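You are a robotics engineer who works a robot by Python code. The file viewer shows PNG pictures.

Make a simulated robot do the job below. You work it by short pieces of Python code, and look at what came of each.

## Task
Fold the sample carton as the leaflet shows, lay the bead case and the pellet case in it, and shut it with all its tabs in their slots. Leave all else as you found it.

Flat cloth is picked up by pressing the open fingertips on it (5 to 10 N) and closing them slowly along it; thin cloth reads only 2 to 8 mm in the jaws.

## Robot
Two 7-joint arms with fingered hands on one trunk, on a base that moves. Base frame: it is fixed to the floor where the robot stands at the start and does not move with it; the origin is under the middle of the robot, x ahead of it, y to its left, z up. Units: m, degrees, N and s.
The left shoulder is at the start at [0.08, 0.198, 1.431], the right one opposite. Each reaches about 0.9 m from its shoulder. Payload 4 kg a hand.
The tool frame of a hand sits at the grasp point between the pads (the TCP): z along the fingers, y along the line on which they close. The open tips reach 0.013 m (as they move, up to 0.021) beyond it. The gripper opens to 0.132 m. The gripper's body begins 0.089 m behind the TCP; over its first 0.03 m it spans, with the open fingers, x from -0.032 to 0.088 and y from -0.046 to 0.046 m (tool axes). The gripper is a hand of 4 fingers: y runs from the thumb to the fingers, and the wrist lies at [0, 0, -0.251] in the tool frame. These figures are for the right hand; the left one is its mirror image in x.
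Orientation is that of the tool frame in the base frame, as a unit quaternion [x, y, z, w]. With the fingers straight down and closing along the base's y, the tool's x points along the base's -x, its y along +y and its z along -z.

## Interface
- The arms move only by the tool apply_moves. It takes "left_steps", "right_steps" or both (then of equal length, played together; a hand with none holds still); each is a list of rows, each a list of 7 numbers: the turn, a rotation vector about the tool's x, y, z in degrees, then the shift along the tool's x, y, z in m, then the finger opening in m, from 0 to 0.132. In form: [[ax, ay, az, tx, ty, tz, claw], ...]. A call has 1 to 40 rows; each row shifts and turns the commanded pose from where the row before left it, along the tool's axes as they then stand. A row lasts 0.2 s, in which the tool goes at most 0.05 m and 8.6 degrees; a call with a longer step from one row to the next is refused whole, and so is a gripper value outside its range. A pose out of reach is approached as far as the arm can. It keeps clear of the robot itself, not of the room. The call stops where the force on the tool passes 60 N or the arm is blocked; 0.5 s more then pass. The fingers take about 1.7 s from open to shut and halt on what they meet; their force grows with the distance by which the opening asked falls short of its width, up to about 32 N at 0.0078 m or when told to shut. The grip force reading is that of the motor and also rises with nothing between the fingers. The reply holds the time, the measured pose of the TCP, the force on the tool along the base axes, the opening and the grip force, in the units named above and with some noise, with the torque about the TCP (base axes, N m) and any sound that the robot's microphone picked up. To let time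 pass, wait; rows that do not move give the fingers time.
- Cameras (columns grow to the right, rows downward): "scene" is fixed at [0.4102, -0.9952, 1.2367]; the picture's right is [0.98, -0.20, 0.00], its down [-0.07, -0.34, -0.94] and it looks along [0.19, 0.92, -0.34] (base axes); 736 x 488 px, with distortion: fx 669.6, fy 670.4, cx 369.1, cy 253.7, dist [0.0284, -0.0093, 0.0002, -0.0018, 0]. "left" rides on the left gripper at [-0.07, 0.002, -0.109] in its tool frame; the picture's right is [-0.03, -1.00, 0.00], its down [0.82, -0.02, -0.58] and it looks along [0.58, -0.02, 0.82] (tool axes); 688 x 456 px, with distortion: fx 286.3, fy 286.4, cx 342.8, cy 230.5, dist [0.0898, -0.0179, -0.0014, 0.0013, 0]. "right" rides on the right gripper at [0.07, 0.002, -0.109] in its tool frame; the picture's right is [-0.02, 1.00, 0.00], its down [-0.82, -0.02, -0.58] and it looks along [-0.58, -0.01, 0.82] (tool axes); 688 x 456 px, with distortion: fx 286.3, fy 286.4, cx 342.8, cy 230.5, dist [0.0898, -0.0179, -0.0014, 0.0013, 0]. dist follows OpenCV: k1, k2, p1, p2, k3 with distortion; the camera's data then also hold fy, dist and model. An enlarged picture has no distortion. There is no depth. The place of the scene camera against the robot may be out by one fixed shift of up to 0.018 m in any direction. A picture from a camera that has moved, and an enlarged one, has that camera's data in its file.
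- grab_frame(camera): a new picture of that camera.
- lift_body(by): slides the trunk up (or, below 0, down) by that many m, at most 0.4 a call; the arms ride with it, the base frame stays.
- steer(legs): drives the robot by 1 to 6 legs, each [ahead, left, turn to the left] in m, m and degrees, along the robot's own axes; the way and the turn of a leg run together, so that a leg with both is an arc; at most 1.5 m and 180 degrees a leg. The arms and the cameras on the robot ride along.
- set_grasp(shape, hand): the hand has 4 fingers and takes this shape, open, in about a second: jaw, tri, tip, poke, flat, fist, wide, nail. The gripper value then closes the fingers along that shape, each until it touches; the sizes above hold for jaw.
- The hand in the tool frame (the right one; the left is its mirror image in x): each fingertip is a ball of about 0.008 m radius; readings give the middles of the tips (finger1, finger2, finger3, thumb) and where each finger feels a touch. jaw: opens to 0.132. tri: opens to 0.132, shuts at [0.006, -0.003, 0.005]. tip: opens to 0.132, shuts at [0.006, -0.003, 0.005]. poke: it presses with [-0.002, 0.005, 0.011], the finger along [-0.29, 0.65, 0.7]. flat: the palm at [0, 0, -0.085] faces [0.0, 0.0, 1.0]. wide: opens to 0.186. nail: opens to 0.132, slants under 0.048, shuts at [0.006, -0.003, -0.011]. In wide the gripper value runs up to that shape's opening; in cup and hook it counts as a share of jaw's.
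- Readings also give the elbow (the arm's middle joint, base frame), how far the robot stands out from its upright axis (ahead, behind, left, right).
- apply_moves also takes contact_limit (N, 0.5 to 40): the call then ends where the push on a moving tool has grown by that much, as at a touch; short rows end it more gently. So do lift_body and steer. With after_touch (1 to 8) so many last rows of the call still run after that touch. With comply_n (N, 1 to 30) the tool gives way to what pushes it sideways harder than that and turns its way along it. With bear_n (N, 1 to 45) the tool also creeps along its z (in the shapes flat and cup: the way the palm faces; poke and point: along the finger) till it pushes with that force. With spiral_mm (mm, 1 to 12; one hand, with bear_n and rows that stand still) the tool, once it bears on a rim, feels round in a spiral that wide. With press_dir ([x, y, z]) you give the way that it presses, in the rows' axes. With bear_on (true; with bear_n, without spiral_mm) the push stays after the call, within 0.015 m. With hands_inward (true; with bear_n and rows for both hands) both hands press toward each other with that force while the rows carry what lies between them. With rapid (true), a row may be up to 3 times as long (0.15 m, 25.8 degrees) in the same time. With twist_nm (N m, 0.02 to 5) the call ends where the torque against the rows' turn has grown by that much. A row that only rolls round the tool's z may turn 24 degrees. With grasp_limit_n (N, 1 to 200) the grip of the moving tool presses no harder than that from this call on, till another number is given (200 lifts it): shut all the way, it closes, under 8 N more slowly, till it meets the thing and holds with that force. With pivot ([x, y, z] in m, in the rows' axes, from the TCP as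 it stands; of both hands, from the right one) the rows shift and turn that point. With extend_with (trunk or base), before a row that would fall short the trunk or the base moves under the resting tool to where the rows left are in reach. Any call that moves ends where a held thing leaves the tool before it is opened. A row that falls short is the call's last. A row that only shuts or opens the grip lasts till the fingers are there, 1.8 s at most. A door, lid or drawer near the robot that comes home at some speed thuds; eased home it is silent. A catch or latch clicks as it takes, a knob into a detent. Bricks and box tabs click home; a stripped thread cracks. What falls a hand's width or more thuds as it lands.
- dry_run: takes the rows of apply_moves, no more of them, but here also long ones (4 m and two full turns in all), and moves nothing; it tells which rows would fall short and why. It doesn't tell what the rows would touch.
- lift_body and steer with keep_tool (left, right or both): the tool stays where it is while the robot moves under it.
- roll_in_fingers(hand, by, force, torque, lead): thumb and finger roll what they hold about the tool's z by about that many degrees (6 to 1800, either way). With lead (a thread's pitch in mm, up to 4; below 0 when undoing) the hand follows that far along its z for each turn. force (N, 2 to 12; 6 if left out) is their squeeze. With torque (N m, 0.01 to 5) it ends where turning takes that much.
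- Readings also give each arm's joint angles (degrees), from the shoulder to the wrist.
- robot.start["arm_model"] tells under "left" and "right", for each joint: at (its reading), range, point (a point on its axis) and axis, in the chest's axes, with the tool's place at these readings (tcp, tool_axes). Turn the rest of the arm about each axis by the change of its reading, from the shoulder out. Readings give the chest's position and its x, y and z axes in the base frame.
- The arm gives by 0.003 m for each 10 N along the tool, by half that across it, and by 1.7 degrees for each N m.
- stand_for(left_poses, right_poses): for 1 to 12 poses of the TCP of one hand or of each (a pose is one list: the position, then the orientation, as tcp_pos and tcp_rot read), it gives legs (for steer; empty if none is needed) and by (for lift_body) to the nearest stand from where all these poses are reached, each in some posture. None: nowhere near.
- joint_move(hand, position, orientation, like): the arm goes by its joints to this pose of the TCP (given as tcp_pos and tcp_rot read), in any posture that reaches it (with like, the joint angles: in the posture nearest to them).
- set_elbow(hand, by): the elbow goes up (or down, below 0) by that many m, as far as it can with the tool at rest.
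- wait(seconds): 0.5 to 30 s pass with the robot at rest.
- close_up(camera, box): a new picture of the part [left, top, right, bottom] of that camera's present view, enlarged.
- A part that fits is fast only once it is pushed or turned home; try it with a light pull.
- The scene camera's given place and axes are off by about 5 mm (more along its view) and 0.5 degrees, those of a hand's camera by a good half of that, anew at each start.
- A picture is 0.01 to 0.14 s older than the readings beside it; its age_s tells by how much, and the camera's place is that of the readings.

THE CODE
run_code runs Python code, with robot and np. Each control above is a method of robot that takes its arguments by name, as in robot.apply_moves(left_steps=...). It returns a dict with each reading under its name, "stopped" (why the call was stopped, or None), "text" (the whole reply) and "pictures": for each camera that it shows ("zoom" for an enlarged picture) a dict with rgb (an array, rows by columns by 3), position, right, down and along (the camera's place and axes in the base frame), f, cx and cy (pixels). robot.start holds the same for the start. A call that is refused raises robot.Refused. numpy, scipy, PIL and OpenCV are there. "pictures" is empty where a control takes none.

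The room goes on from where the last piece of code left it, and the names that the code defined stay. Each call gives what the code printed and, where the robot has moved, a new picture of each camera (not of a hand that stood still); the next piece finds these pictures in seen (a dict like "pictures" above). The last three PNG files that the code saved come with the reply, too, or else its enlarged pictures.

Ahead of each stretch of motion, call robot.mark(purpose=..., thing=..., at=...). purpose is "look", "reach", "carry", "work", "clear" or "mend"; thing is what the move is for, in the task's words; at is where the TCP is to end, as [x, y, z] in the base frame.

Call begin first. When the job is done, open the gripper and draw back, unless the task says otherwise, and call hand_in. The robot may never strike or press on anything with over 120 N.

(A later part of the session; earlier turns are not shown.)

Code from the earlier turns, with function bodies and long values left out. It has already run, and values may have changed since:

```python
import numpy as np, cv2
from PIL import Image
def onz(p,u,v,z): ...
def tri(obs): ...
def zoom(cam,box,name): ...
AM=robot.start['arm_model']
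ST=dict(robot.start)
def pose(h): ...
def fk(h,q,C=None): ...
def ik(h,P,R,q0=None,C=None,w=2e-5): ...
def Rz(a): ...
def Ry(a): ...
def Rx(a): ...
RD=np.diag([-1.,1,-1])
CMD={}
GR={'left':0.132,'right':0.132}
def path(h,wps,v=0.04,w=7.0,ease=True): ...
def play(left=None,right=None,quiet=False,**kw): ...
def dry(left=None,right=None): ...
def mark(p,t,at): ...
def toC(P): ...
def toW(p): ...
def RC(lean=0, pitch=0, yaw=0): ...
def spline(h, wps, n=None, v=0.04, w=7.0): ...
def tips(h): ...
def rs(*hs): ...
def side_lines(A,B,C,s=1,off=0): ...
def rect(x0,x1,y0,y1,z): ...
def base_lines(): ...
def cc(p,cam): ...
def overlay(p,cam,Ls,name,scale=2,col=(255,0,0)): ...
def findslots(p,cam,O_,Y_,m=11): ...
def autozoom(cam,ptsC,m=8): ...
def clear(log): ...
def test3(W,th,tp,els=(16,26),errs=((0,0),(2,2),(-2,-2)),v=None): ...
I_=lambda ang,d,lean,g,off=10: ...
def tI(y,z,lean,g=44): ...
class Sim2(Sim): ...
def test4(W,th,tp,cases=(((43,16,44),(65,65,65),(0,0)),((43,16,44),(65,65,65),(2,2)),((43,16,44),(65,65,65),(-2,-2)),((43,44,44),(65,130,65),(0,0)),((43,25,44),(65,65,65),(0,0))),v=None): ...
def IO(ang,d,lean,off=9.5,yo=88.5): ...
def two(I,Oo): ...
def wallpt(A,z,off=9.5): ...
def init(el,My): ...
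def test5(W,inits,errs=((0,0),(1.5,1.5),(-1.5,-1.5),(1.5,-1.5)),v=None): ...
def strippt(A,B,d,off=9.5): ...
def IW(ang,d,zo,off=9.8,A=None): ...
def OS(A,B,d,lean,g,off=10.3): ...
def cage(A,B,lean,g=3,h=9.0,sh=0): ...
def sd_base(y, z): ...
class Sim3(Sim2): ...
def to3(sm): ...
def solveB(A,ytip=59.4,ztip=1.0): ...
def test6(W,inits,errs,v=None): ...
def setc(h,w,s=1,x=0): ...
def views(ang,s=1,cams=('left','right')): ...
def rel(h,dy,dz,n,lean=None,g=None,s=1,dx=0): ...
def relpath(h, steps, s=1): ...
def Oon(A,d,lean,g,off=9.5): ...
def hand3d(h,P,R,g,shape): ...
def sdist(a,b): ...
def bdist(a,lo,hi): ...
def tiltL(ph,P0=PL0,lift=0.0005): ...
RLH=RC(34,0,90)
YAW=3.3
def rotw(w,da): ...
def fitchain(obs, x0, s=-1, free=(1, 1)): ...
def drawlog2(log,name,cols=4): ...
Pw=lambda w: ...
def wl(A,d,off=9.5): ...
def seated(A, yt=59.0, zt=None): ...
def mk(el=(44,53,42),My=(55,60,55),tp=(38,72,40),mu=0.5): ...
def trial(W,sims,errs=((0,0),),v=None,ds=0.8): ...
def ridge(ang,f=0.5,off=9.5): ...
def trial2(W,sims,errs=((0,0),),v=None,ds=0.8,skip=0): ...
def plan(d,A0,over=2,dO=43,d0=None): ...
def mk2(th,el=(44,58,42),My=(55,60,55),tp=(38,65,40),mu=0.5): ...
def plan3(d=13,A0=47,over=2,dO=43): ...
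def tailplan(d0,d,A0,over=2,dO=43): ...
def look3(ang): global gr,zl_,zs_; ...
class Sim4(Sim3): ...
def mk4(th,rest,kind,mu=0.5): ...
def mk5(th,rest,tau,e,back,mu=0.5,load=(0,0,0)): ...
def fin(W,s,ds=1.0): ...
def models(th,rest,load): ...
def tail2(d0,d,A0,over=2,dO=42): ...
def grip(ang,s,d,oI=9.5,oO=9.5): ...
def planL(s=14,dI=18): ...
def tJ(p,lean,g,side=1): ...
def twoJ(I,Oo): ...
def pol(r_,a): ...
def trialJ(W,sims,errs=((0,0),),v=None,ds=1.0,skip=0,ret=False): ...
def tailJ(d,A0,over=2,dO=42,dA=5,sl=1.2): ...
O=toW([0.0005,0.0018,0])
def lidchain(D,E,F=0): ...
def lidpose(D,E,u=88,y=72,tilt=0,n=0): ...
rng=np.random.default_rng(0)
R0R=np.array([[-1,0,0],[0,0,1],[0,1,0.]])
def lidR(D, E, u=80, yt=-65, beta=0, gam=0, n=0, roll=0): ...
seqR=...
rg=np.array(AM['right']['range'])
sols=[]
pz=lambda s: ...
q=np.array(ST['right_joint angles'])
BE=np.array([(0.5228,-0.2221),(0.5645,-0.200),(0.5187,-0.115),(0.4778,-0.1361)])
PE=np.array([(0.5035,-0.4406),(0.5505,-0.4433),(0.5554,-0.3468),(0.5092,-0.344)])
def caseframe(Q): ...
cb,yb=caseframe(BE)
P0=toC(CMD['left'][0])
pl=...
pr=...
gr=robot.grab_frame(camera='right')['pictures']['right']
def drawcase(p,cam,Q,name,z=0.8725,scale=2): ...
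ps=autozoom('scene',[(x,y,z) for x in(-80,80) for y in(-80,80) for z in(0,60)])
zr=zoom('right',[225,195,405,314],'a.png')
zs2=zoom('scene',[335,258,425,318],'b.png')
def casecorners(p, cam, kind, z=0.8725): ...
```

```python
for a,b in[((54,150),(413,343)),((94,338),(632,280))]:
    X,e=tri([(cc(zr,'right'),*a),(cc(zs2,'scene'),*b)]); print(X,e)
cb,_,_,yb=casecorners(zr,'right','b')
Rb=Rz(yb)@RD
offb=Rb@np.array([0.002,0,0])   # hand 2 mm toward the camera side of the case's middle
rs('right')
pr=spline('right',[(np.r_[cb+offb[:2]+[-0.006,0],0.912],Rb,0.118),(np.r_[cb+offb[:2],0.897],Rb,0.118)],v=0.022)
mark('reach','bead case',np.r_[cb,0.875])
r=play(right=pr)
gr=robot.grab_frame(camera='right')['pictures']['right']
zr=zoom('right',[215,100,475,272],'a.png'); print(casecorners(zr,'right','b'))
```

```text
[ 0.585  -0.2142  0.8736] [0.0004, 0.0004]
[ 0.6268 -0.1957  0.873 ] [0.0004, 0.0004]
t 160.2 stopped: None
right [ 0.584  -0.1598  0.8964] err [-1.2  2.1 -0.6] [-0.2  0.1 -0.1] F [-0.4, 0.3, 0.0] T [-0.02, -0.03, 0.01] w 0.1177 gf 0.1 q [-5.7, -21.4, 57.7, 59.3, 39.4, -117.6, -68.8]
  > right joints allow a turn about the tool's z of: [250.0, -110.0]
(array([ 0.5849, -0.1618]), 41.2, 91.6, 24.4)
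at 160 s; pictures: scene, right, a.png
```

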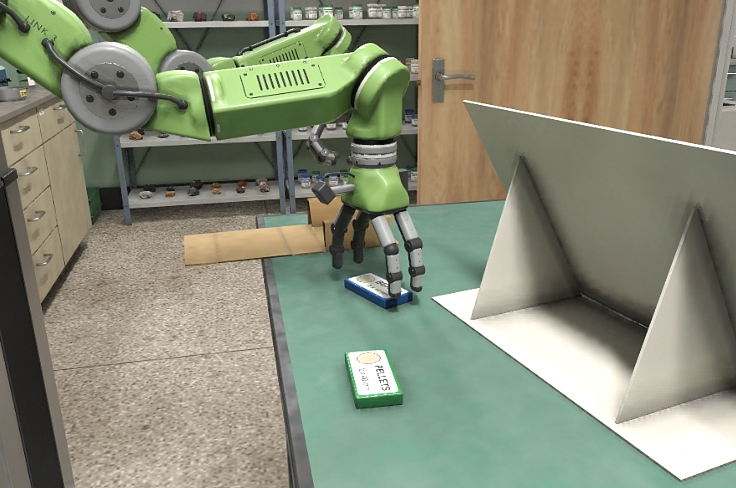

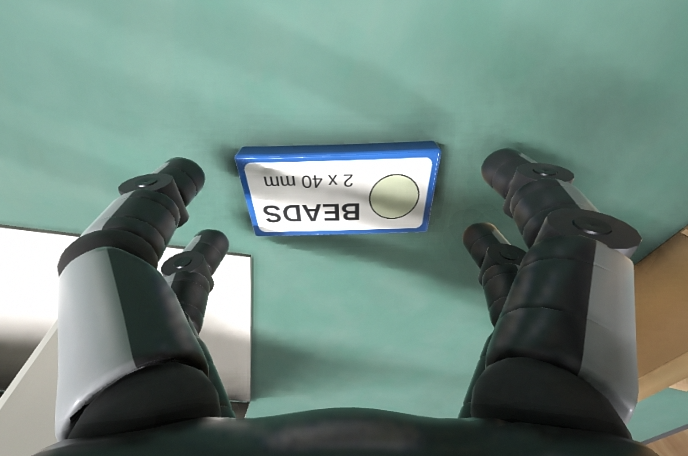

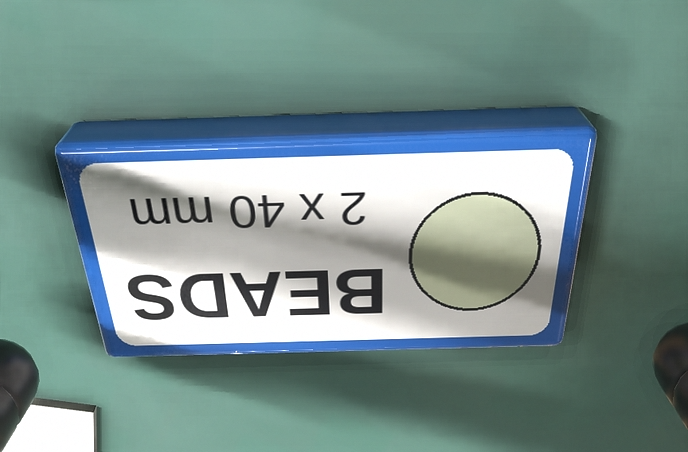

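```python
cb=np.array([0.5853,-0.1615]); rs('right')
Pg=np.r_[cb+offb[:2],0.8748]
mark('reach','bead case',Pg)
r=play(right=path('right',[(Pg,Rb,0.110,3)]),quiet=True); print(pose('right')[0],ST['right_ft_force'])
r=play(right=[(Pg,Rb,0.085)],grasp_limit_n=12)
print(tips('right').round(1))
```

```text
[ 0.5836 -0.1626  0.8762] [0.2, 0.3, 0.4]
t 162.4 stopped: None
right [ 0.5836 -0.1624  0.8765] err [ 0.1 -0.1  1.7] [-0.2  0.1 -0.2] F [-0.4, 0.0, 1.3] T [-0.06, 0.01, -0.02] w 0.0933 gf 11.5 q [-5.3, -20.0, 54.5, 58.3, 37.2, -113.7, -71.3]
  > left_mean force: [-0.14, 0.08, 0.0]
  > right_mean force: [0.03, 0.18, 0.02]
  > right_touch: [[0.0175, 0.0477, 0.0058], [-0.0174, 0.0479, 0.0055], [-0.0179, -0.0497, 0.0054], [0.0184, -0.0498, 0.0039]]
  > right joints allow a turn about the tool's z of: [250.0, -100.0]
[[ -59.1 -231.3   11.5]
 [ -26.2 -217.6   10. ]
 [  12.7 -319.5   11.5]
 [ -20.2 -331.6   10.6]]
at 162 s; pictures: scene, right
```

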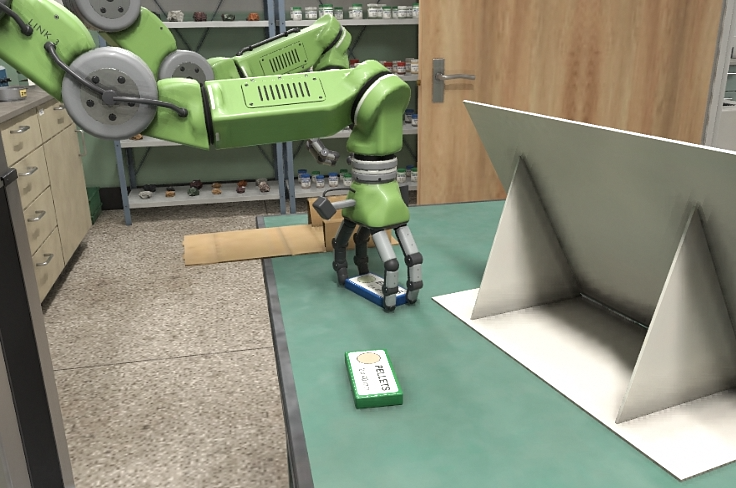

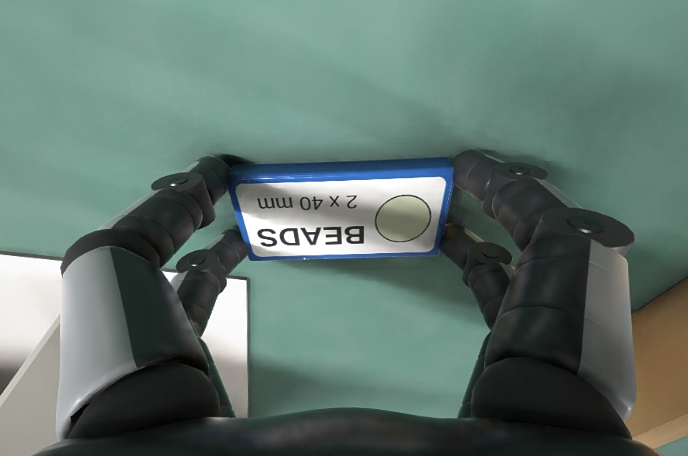

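```python
rs('right'); P0=CMD['right'][0]; zg=P0[2]-0.86
Rin=RC(0,0,90)
pr=spline('right',[(P0+[0,0.003,0.03],Rb,0.085),(P0+[0.002,0.06,0.078],Rz(44)@RD,0.085),(toW([0,-0.05,0.102]),Rz(80)@RD,0.085),(toW([0,0.022,0.090]),Rin,0.085),(toW([0,0.025,0.076]),Rin,0.085)],v=0.032)
print(len(pr)); mark('carry','bead case',toW([0,0.026,zg+0.003]))
r=play(right=pr)
gr=robot.grab_frame(camera='right')['pictures']['right']; print({k:v[1].round(1) for k,v in findslots(gr,'right',O,YAW).items()})
overlay(gr,'right',base_lines()+side_lines(90,90,90,-1)+side_lines(90,90,90,1),'a.png',scale=2)
ps=autozoom('scene',[(x,y,z) for x in(-80,80) for y in(-80,80) for z in(0,90)]); overlay(ps[-1],'scene',base_lines()+side_lines(90,90,90,-1)+side_lines(90,90,90,1),'c.png',scale=1)
```

```text
13
t 165.4 stopped: None
right [0.5903 0.1393 0.937 ] err [0.4 1.5 1. ] [-0.2  0.2 -0.2] F [-0.4, 0.4, 0.5] T [-0.03, 0.02, -0.01] w 0.0929 gf 12.0 q [-41.5, 13.6, 41.9, 40.5, 40.0, -118.5, -101.4]
  > right_touch: [[0.017, 0.0481, 0.0063], [-0.0177, 0.0484, 0.0067], [-0.0178, -0.0502, 0.0047], [0.0179, -0.0498, 0.0039]]
  > right joints allow a turn about the tool's z of: [280.0, -70.0]
{'FR': array([-0.6,  0.5])}
at 165 s; pictures: scene, right, a.png, c.png
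```

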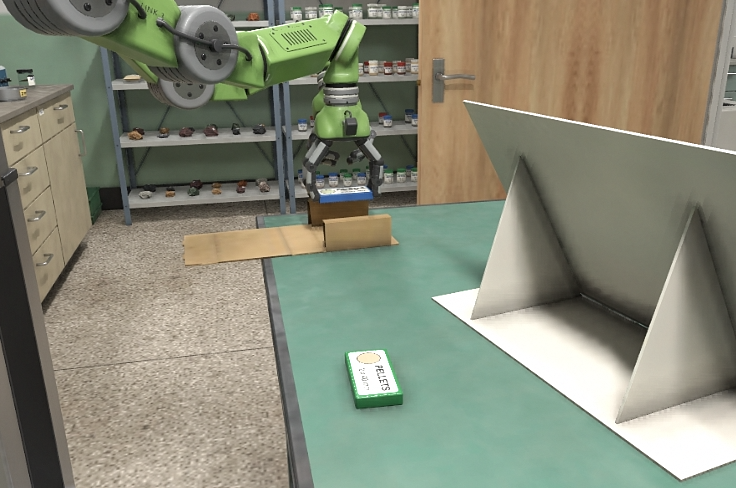

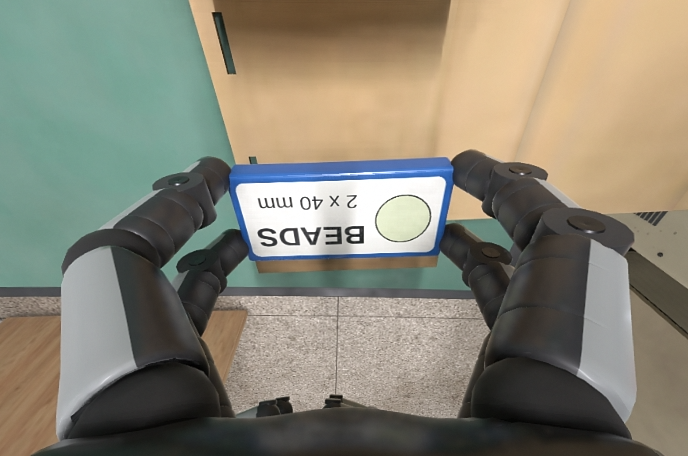

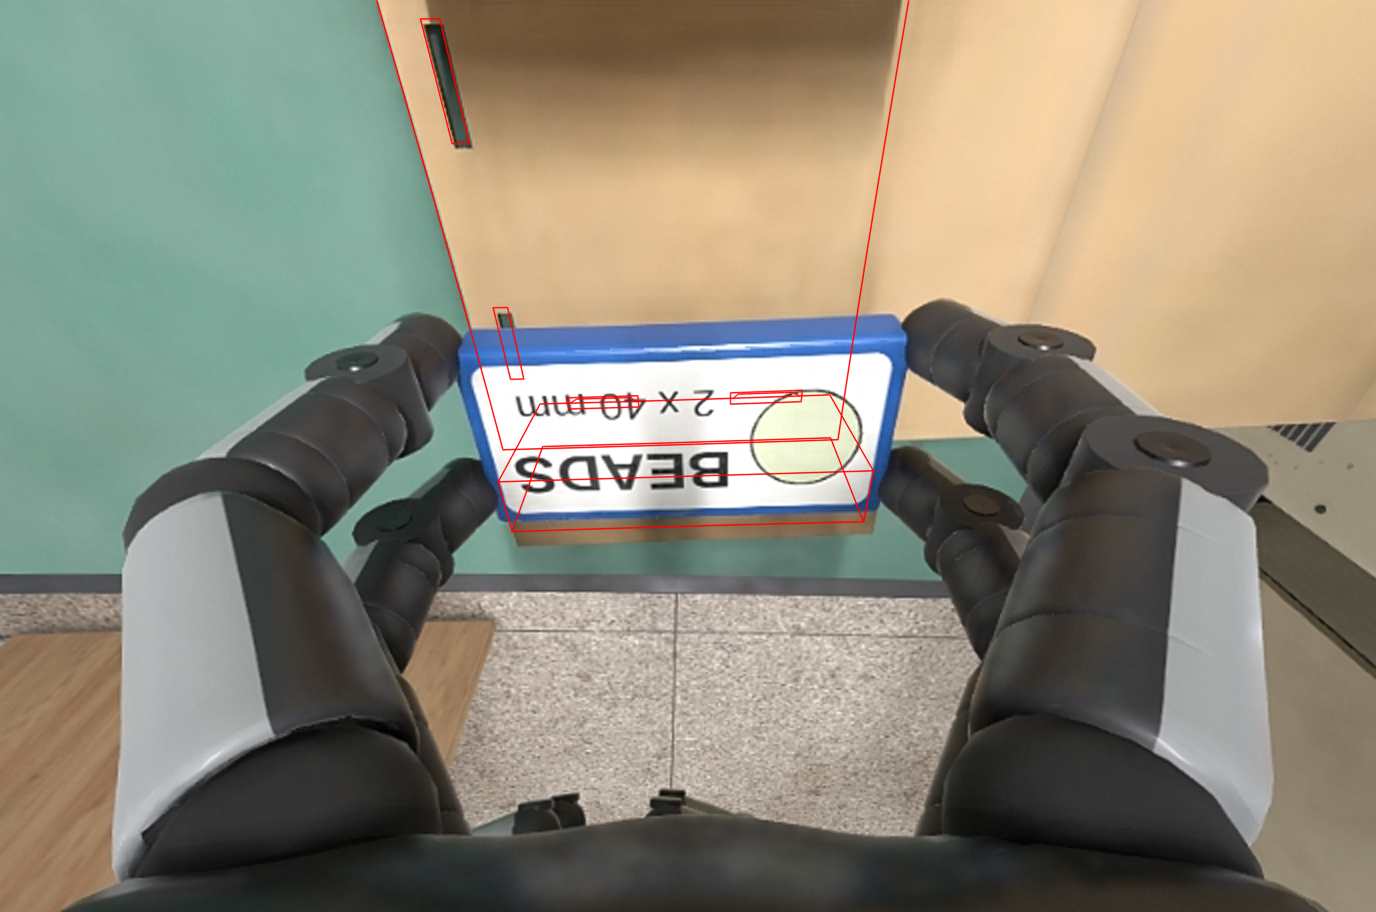

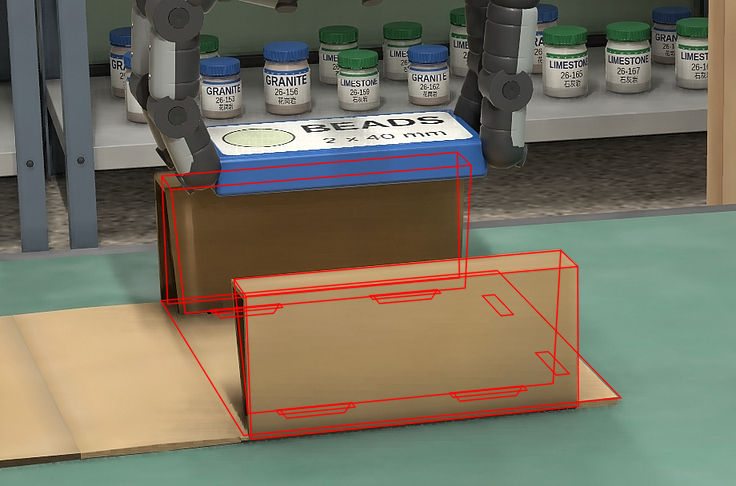

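```python
zr=zoom('right',[215,120,475,292],'a.png'); P0=pose('right')[0]
c_,a_,b_,an=casecorners(zr,'right','b',z=P0[2]-zg+0.0128); cC=toC(np.r_[c_,0.86])*1000; hC=toC(P0)*1000; print(cC,hC,a_,b_,an)
rs('right'); tgt=hC[:2]+np.array([-0.3,28.3])-cC[:2]; print(tgt)
mark('carry','bead case',toW([tgt[0]/1000,tgt[1]/1000,zg+0.003]))
r=play(right=path('right',[(toW([tgt[0]/1000,tgt[1]/1000,zg+0.007]),Rin,0.085,5)]),quiet=True); print(r['stopped'],toC(pose('right')[0])*1000,ST['right_ft_force'])
rs('right')
r=play(right=path('right',[(toW([tgt[0]/1000,tgt[1]/1000,zg+0.0005]),Rin,0.085,3)],ease=False),contact_limit=2.5)
print(toC(pose('right')[0])*1000)
```

```text
[-0.6272 31.6663  0.    ] [ 0.4919 26.4325 77.    ] 42.1 92.9 -86.6
[ 0.8192 23.0662]
None [ 1.2505 20.479  22.4   ] [0.6, 0.3, 0.2]
t 168.0 stopped: stopped in row 3 (right hand): the force on the tool changed by as much as was asked; the commanded pose now lies on the row's line, as far along as the tool got
right [0.5929 0.1354 0.8797] err [ 2.1 -0.6  2.7] [-0.2  0.1 -0.4] F [0.1, -0.6, 1.0] T [-0.04, -0.04, -0.02] w 0.0926 gf 11.5 q [-41.0, 17.8, 31.9, 36.8, 32.8, -104.7, -109.0]
  > right_touch: [[0.0178, 0.0479, 0.0059], [-0.0177, 0.0492, 0.0073], [-0.0178, -0.0508, 0.005], [0.018, -0.0501, 0.0041]]
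  > right joints allow a turn about the tool's z of: [280.0, -60.0]
  > stopped in row 3 (right hand): the force on the tool changed by as much as was asked; the commanded pose now lies on the row's line, as far along as the tool got
[ 2.8631 22.3893 19.7   ]
at 168 s; pictures: scene, right, a.png
```

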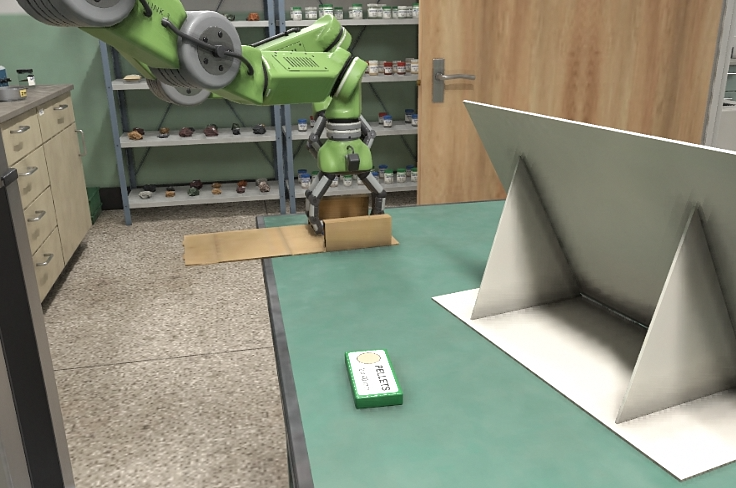

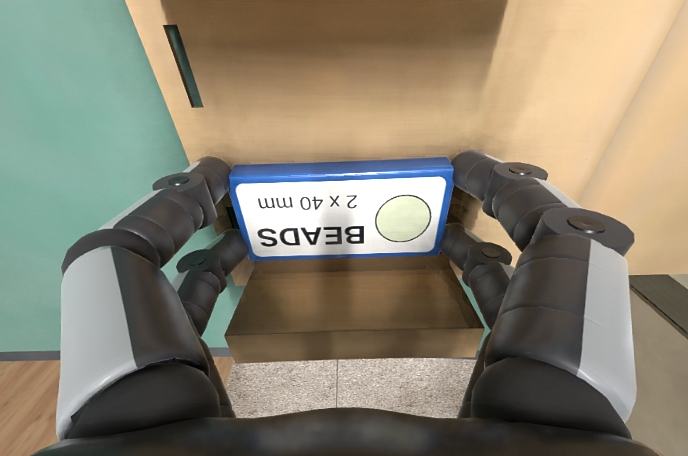

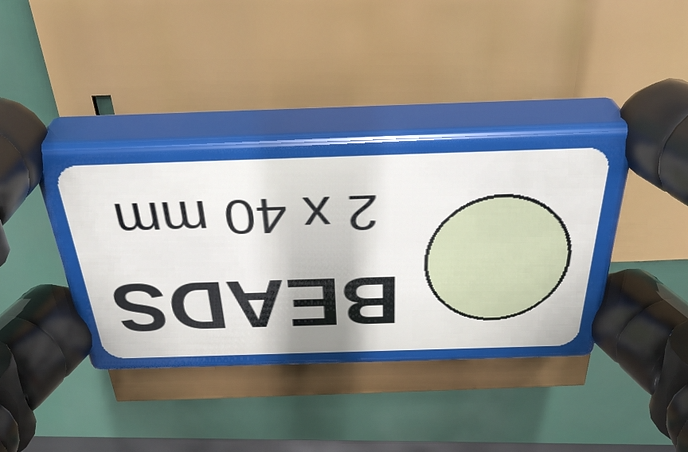

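```python
print(CMD,GR)
print(R0R, RD)
p=robot.grab_frame(camera='scene')['pictures']['scene']; Image.fromarray(p['rgb']).save('s.png')
p=robot.grab_frame(camera='right')['pictures']['right']; Image.fromarray(p['rgb']).save('r.png')
p=robot.grab_frame(camera='left')['pictures']['left']; Image.fromarray(p['rgb']).save('l.png')
```

```text
{'left': (array([0.6115, 0.2493, 0.968 ]), array([[ 0.0508, -0.9983,  0.027 ],
       [-0.8815, -0.0576, -0.4687],
       [ 0.4695, -0.    , -0.8829]])), 'right': (array([0.5929, 0.1354, 0.8797]), array([[ 0.0509, -0.9987, -0.0013],
       [-0.9987, -0.0509, -0.0043],
       [ 0.0042,  0.0015, -1.    ]]))} {'left': 0.020000000000000004, 'right': 0.085}
[[-1.  0.  0.]
 [ 0.  0.  1.]
 [ 0.  1.  0.]] [[-1.  0.  0.]
 [ 0.  1.  0.]
 [ 0.  0. -1.]]
at 168 s; pictures: s.png, r.png, l.png
```

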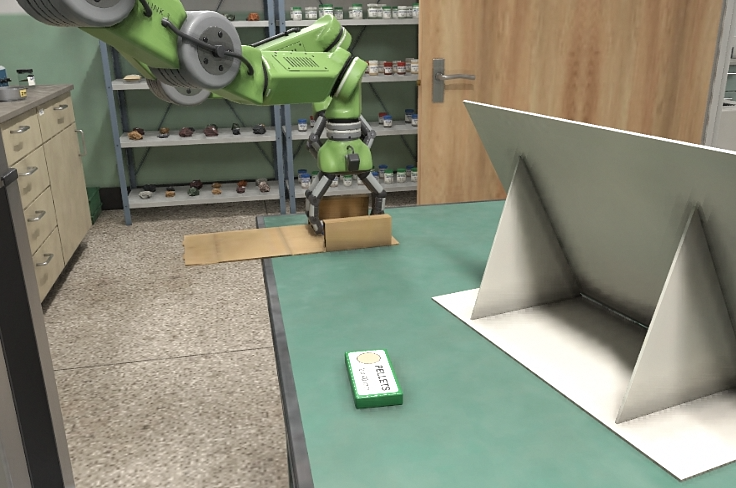

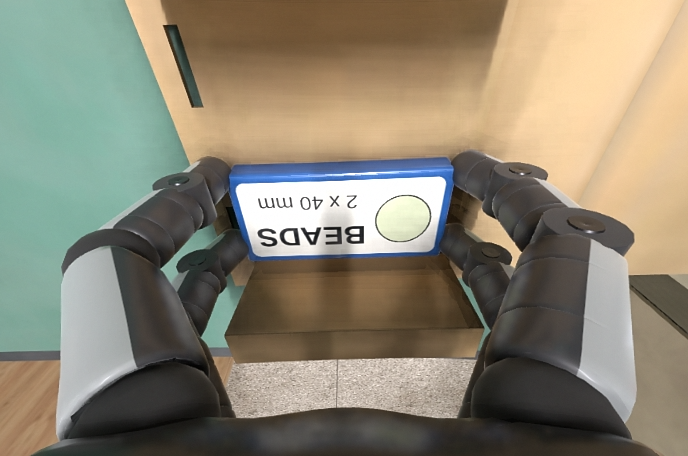

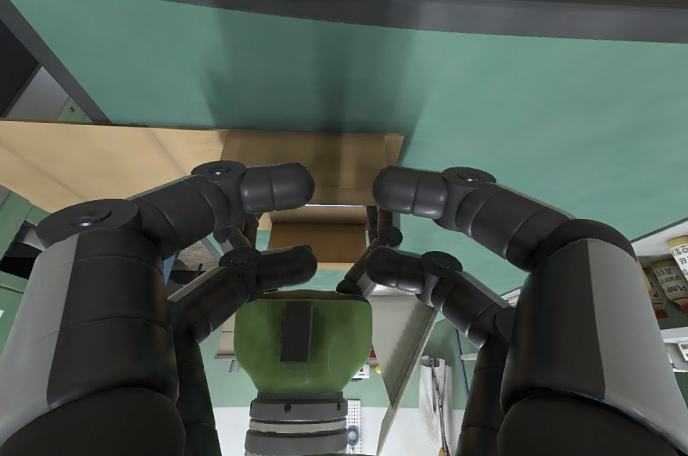

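```python
z=zoom('scene',[320,335,430,420],'z.png')
print(casecorners(z,'scene','g'))
print(PE, caseframe(PE))
drawcase(z,'scene',PE,'z2.png',scale=1)
print(tips('right'), ST['right_ft_force'])
```

```text
(array([ 0.5298, -0.3909]), 40.9, 90.7, -3.0)
[[ 0.5035 -0.4406]
 [ 0.5505 -0.4433]
 [ 0.5554 -0.3468]
 [ 0.5092 -0.344 ]] (array([ 0.5296, -0.3937]), np.float64(-3.142031739367866))
[[-50.2627   4.8243  15.0559]
 [-51.027   40.4236  13.4078]
 [ 58.0736  39.8987  14.441 ]
 [ 57.4374   4.7983  13.5892]] [0.1, -0.6, 1.0]
at 168 s; pictures: z.png, z2.png
```

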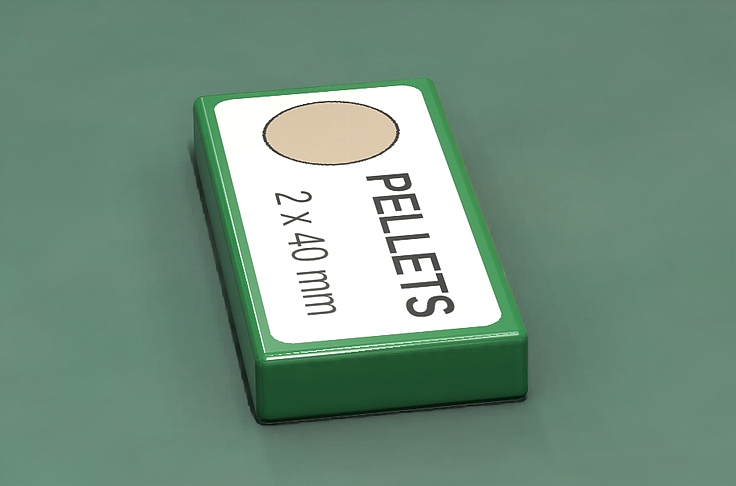

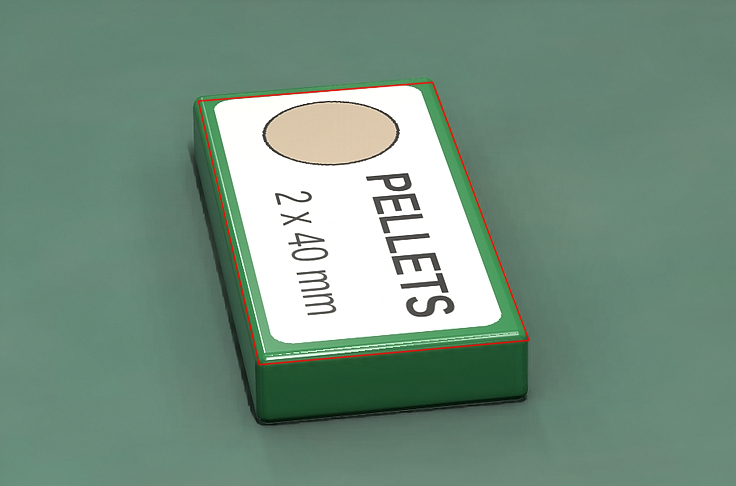

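```python
rs('right')
P0=CMD['right'][0].copy(); R0=CMD['right'][1]
up=P0+np.array([0,0,0.068])
mark('clear','bead case',up)
r=play(right=path('right',[(P0,R0,0.107,2),(up,R0,0.107,3)]))
Rp=Rz(-3.1)@RD
pc=np.array([0.5297,-0.3925,0.8748])
mark('reach','pellet case',pc)
w=[(toW([-0.012,-0.07,0.105]),Rz(68)@RD,0.112),(np.array([0.535,-0.30,0.965]),Rz(8)@RD,0.118),(pc+[0,0,0.06],Rp,0.118)]
pp=spline('right',w)
dry(right=pp)
r=play(right=pp)
```

```text
t 170.6 stopped: None
right [0.59   0.1348 0.9475] err [-2.9 -0.6 -0.2] [-0.   0.2  0.2] F [-0.2, 0.6, 0.3] T [0.0, -0.02, 0.02] w 0.1071 gf 0.0 q [-41.0, 12.3, 44.4, 39.5, 40.2, -118.8, -101.8]
  > right joints allow a turn about the tool's z of: [280.0, -70.0]
every row is in reach
right fingertips at the last pose, as now bent (base frame): [[0.515, -0.331, 0.928], [0.551, -0.332, 0.929], [0.545, -0.455, 0.928], [0.509, -0.454, 0.928]]
t 174.8 stopped: None
right [ 0.5308 -0.3932  0.9309] err [ 1.1 -0.7 -3.9] [0.1 0.1 0.4] F [0.0, 0.0, 0.2] T [-0.03, 0.01, -0.01] w 0.1172 gf 0.1 q [31.6, -24.4, 65.8, 57.8, 42.9, -123.2, -76.0]
  > right joints allow a turn about the tool's z of: [250.0, -100.0]
at 175 s; pictures: scene, right
```

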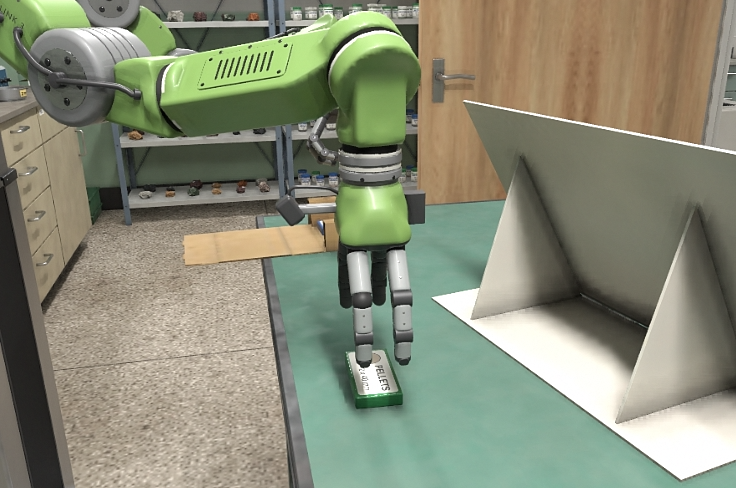

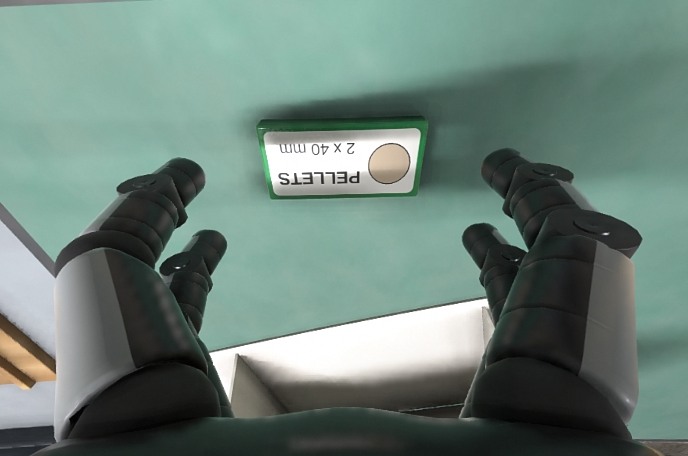

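```python
z=zoom('right',[230,90,460,230],'z.png')
print(casecorners(z,'right','g'))
drawcase(z,'right',PE,'z2.png',scale=1)
p=robot.grab_frame(camera='left')['pictures']['left']; Image.fromarray(p['rgb']).save('l.png')
```

```text
(array([ 0.5289, -0.3936]), 40.9, 91.5, -2.9)
at 175 s; pictures: z.png, z2.png, l.png
```

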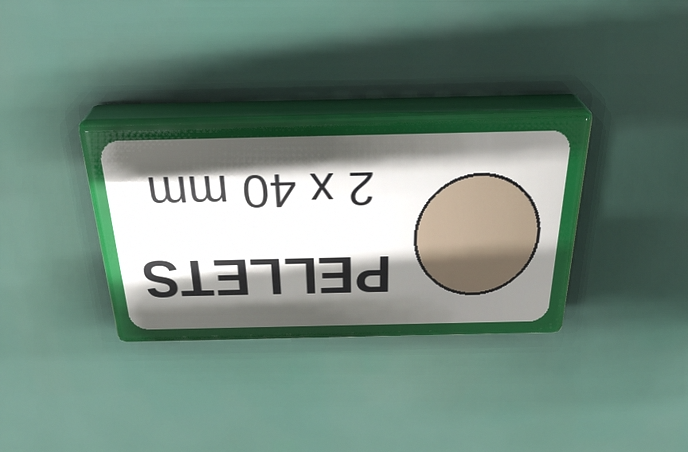

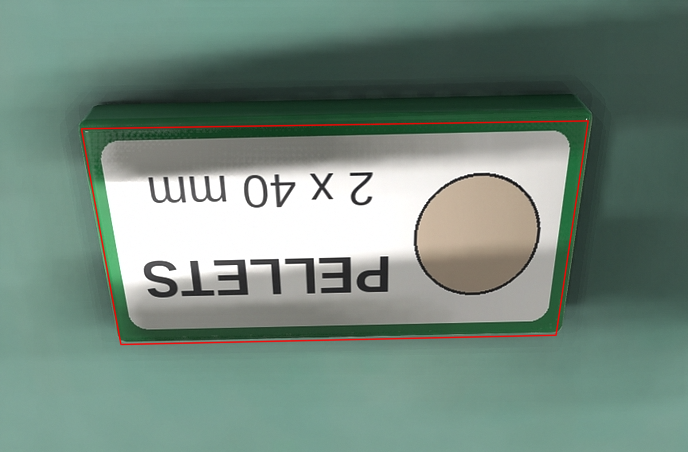

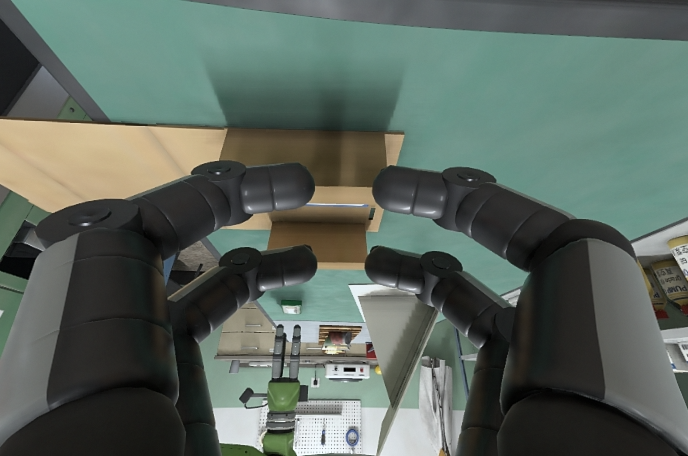

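```python
rs('right')
Rp=Rz(-3.0)@RD
pc=np.array([0.5305,-0.3932,0.8755])
mark('reach','pellet case',pc)
r=play(right=path('right',[(pc+[0,0,0.012],Rp,0.116,3),(pc,Rp,0.112,2)]))
z=zoom('right',[170,120,520,300],'z.png')
print(casecorners(z,'right','g'))
print(toW(tips('right')/1000))
```

```text
t 176.2 stopped: None
right [ 0.5292 -0.3922  0.8793] err [-1.3  1.   3.8] [0.1 0.1 0.3] F [0.2, 0.1, 0.0] T [0.01, -0.01, 0.01] w 0.1114 gf 0.0 q [31.6, -21.2, 57.3, 56.2, 37.1, -112.9, -81.8]
  > right joints allow a turn about the tool's z of: [260.0, -90.0]
(array([ 0.5282, -0.4059]), 24.7, 69.3, -1.6)
[[ 0.5146 -0.3308  0.8733]
 [ 0.5497 -0.3319  0.873 ]
 [ 0.5442 -0.4539  0.873 ]
 [ 0.5081 -0.4538  0.8735]]
at 176 s; pictures: scene, right, z.png
```

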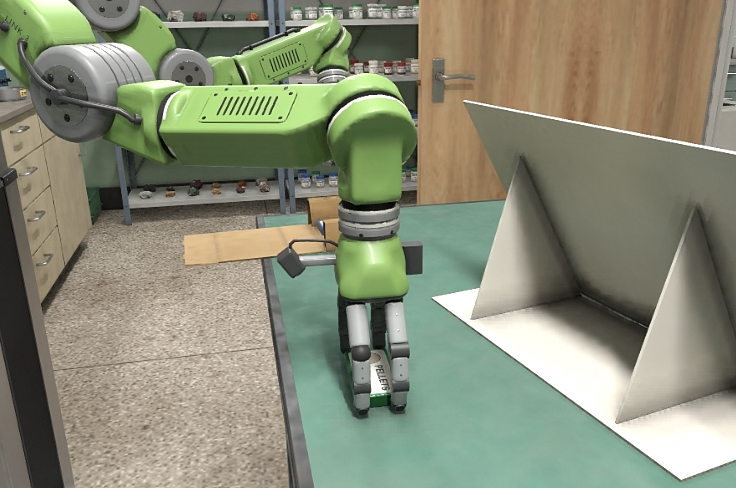

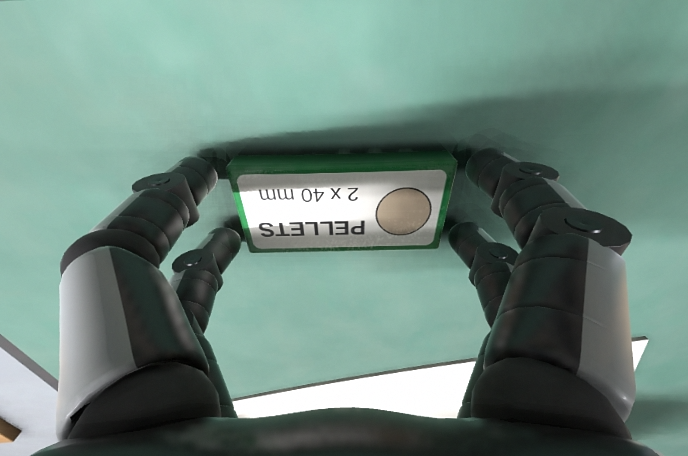

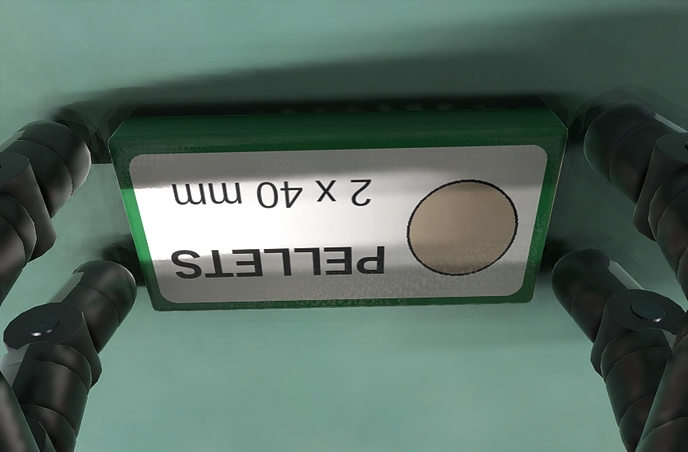

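```python
rs('right')
pc=np.array([0.5302,-0.3932,0.8748])
r=play(right=path('right',[(pc,Rp,0.106,2)]),quiet=True); print(pose('right')[0],ST['right_ft_force'])
r=play(right=path('right',[(pc,Rp,0.085,1),(pc,Rp,0.085,2)]),grasp_limit_n=12)
z=zoom('right',[170,120,520,300],'z.png')
print(toW(tips('right')/1000))
```

```text
[ 0.5313 -0.3942  0.8748] [0.1, 0.2, 0.8]
t 178.7 stopped: None
right [ 0.5315 -0.3941  0.8745] err [ 1.3 -0.9 -0.3] [ 0.1 -0.   0.3] F [1.1, 0.0, 1.3] T [-0.03, -0.03, -0.02] w 0.0961 gf 12.1 q [31.7, -20.3, 56.4, 55.6, 36.6, -111.9, -82.4]
  > left_mean force: [-0.04, 0.0, -0.19]
  > right_mean force: [0.1, -0.22, 0.37]
  > right_touch: [[0.0188, 0.0511, 0.0062], [-0.0189, 0.0511, 0.0068], [-0.0191, -0.0478, 0.0058], [0.0184, -0.0467, 0.0058]]
  > right joints allow a turn about the tool's z of: [260.0, -90.0]
[[ 0.5156 -0.3373  0.8684]
 [ 0.5518 -0.3391  0.8687]
 [ 0.547  -0.4483  0.8687]
 [ 0.5112 -0.4448  0.8682]]
at 179 s; pictures: scene, right, z.png
```

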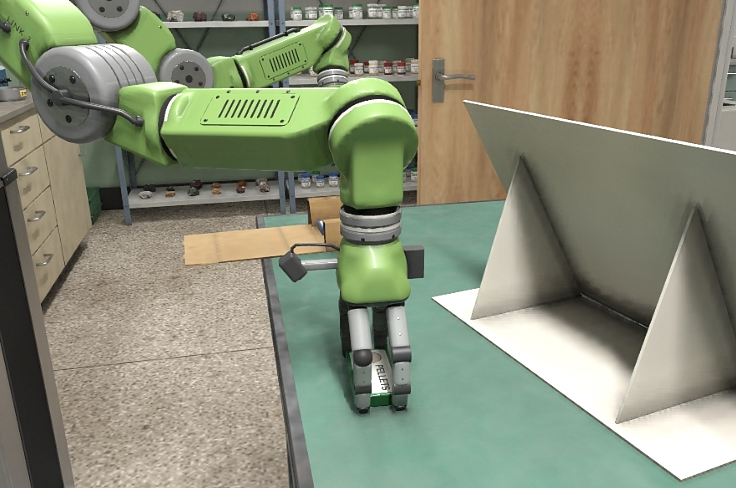

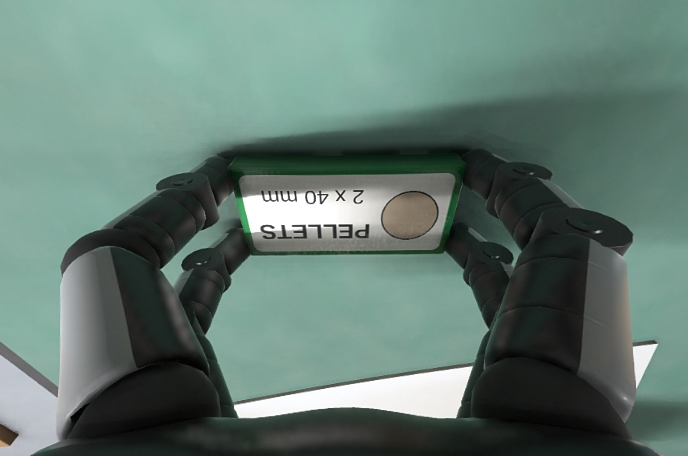

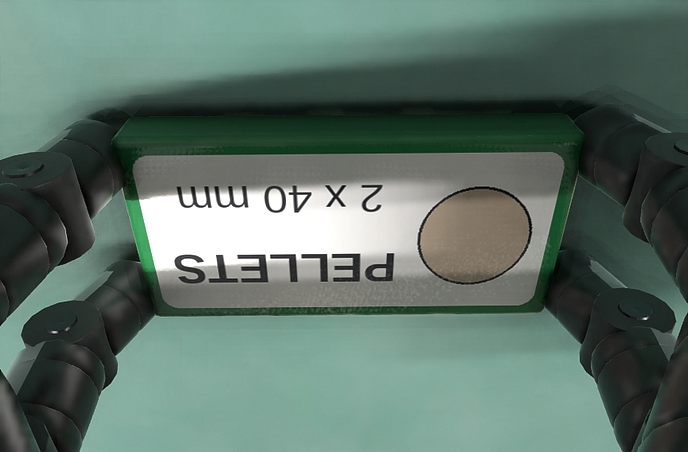

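```python
rs('right')
Rin=RC(0,0,90)
P0=CMD['right'][0]
mark('carry','pellet case',toW([0.001,-0.025,0.019]))
w=[(P0+[0,0.003,0.04],Rp,0.085),(np.array([0.54,-0.29,0.962]),Rz(12)@RD,0.085),(toW([-0.008,-0.085,0.102]),Rz(75)@RD,0.085),(toW([0.001,-0.024,0.082]),Rin,0.085)]
pp=spline('right',w,v=0.036,w=6.5)
dry(right=pp)
r=play(right=pp)
print(toC(pose('right')[0])*1000)
```

```text
every row is in reach
right fingertips at the last pose, as now bent (base frame): [[0.537, 0.068, 0.936], [0.534, 0.104, 0.936], [0.643, 0.111, 0.936], [0.644, 0.075, 0.936]]
t 183.3 stopped: None
right [0.5928 0.0888 0.9429] err [-0.9 -0.2  0.9] [0.2 0.1 0.3] F [-0.2, -0.2, -0.8] T [-0.02, 0.0, 0.01] w 0.0958 gf 11.6 q [-36.6, 3.6, 50.6, 43.6, 41.5, -120.7, -105.7]
  > right_touch: [[0.0191, 0.0515, 0.0055], [-0.0185, 0.0498, 0.0057], [-0.0184, -0.048, 0.0064], [0.0187, -0.0469, 0.0061]]
  > right joints allow a turn about the tool's z of: [280.0, -70.0]
[  0.0808 -24.1277  82.9   ]
at 183 s; pictures: scene, right
```

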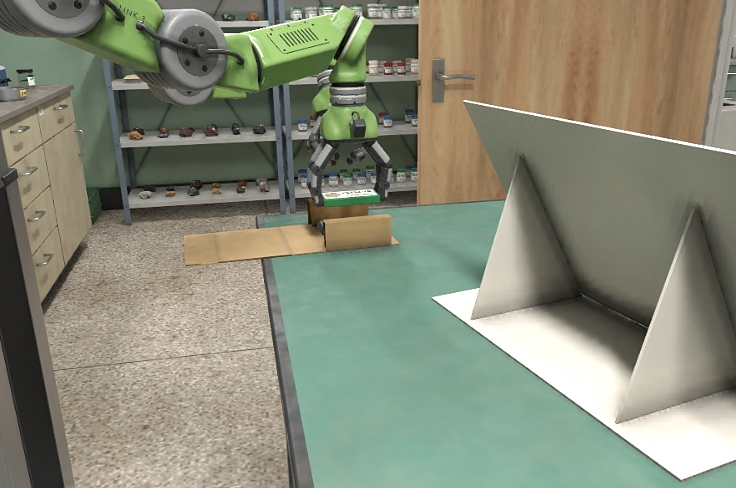

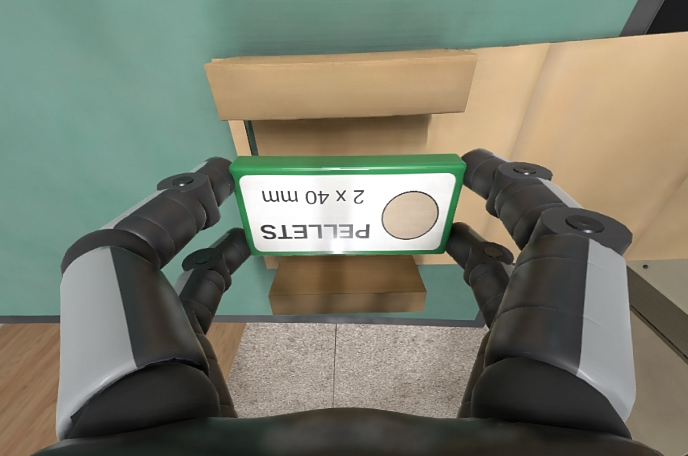

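```python
z=zoom('right',[180,30,520,320],'z.png')
P,R=pose('right')
c=casecorners(z,'right','g',z=P[2]-0.0020); print(c, toC(np.r_[c[0],0.9])*1000, toC(P)*1000)
Ls=base_lines()+side_lines(90,90,90,1)+side_lines(90,90,90,-1)+rect(1.7-48.5,1.7+48.5,27.6-23.5,27.6+23.5,15.8)
overlay(z,'right',Ls,'z2.png',scale=1.5)
z3=zoom('left',[240,150,420,280],'zl.png'); overlay(z3,'left',Ls,'zl.png',scale=1.5)
```

```text
(array([0.591 , 0.0906]), 43.3, 91.5, -87.5) [ -1.6132 -22.1984  40.    ] [  0.0808 -24.1277  82.9   ]
at 183 s; pictures: z.png, z2.png, zl.png
```

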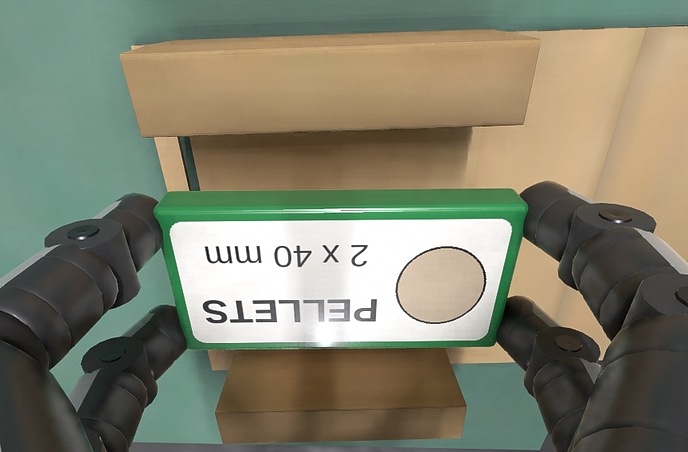

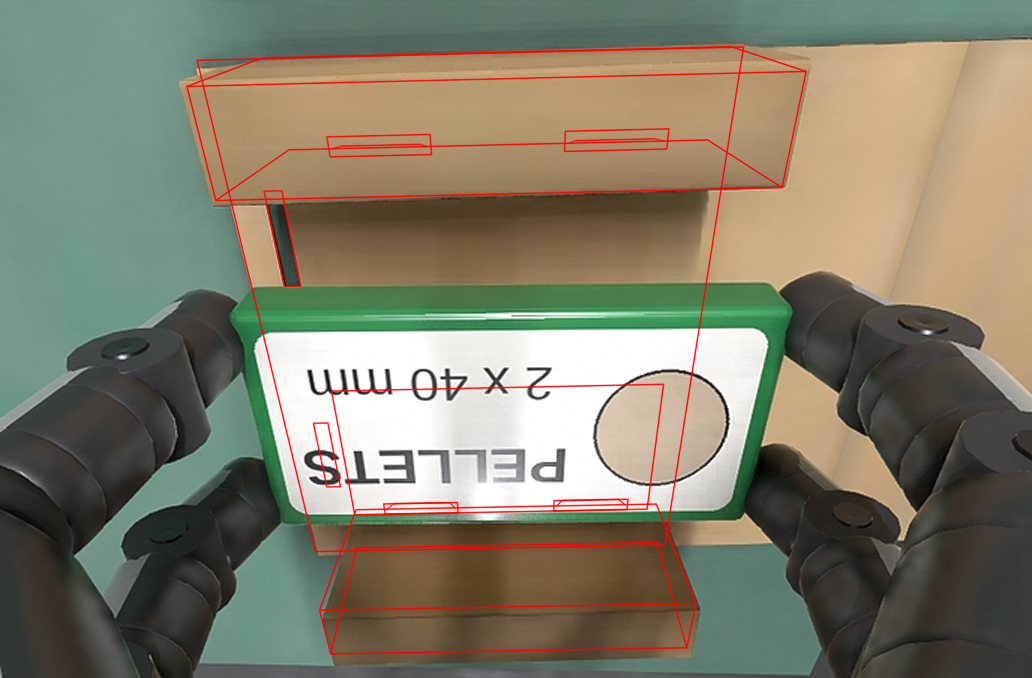

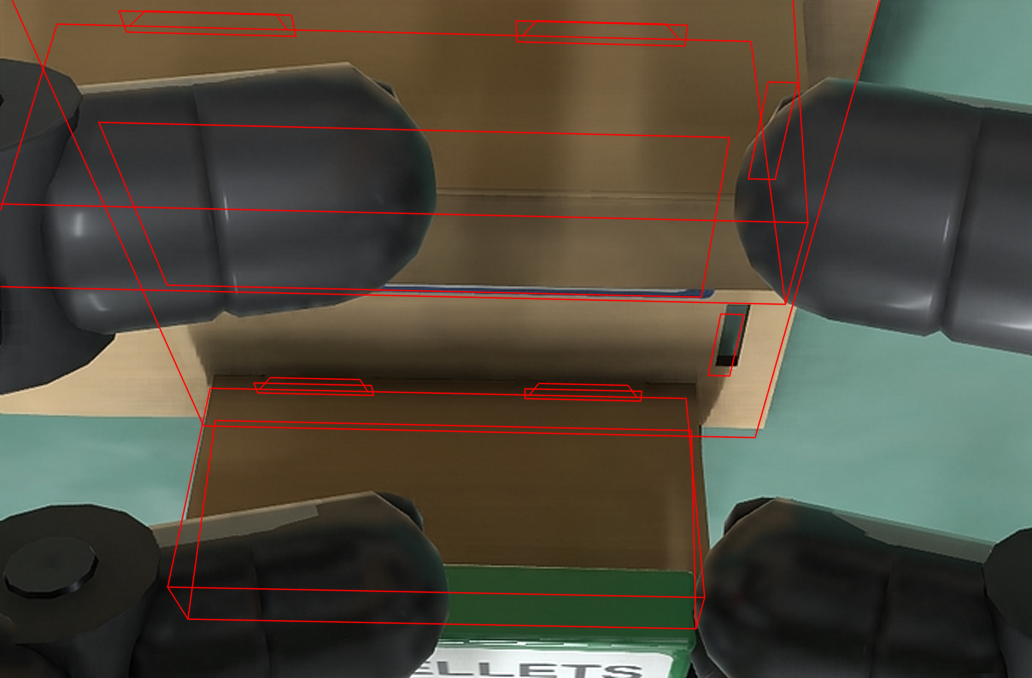

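```python
z=zoom('right',[215,140,480,270],'z.png')
q=cc(z,'right'); print(z['rgb'].shape)
for zz in(-0.002,):
    Q=rect(-1.6-48.5,-1.6+48.5,-22.5-23.5,-22.5+23.5,(P[2]+zz-0.86)*1000)+rect(-1.6-48.5,-1.6+48.5,-22.5-23.5,-22.5+23.5,(P[2]+zz-0.86)*1000-12.8)
    T=toC(P+np.array(ST['right_touch'])@R.T)*1000; print(T)
    Q+=[[t-[1,0,0],t+[1,0,0]] for t in T]+[[t-[0,1,0],t+[0,1,0]] for t in T]
    overlay(z,'right',Q,'z2.png',scale=1.6)
```

```text
(452, 688, 3)
[[-51.3094 -43.5167  77.384 ]
 [-49.838   -5.9066  77.3431]
 [ 47.9598  -5.409   76.5176]
 [ 47.0855 -42.5159  76.6599]]
at 183 s; pictures: z.png, z2.png
```

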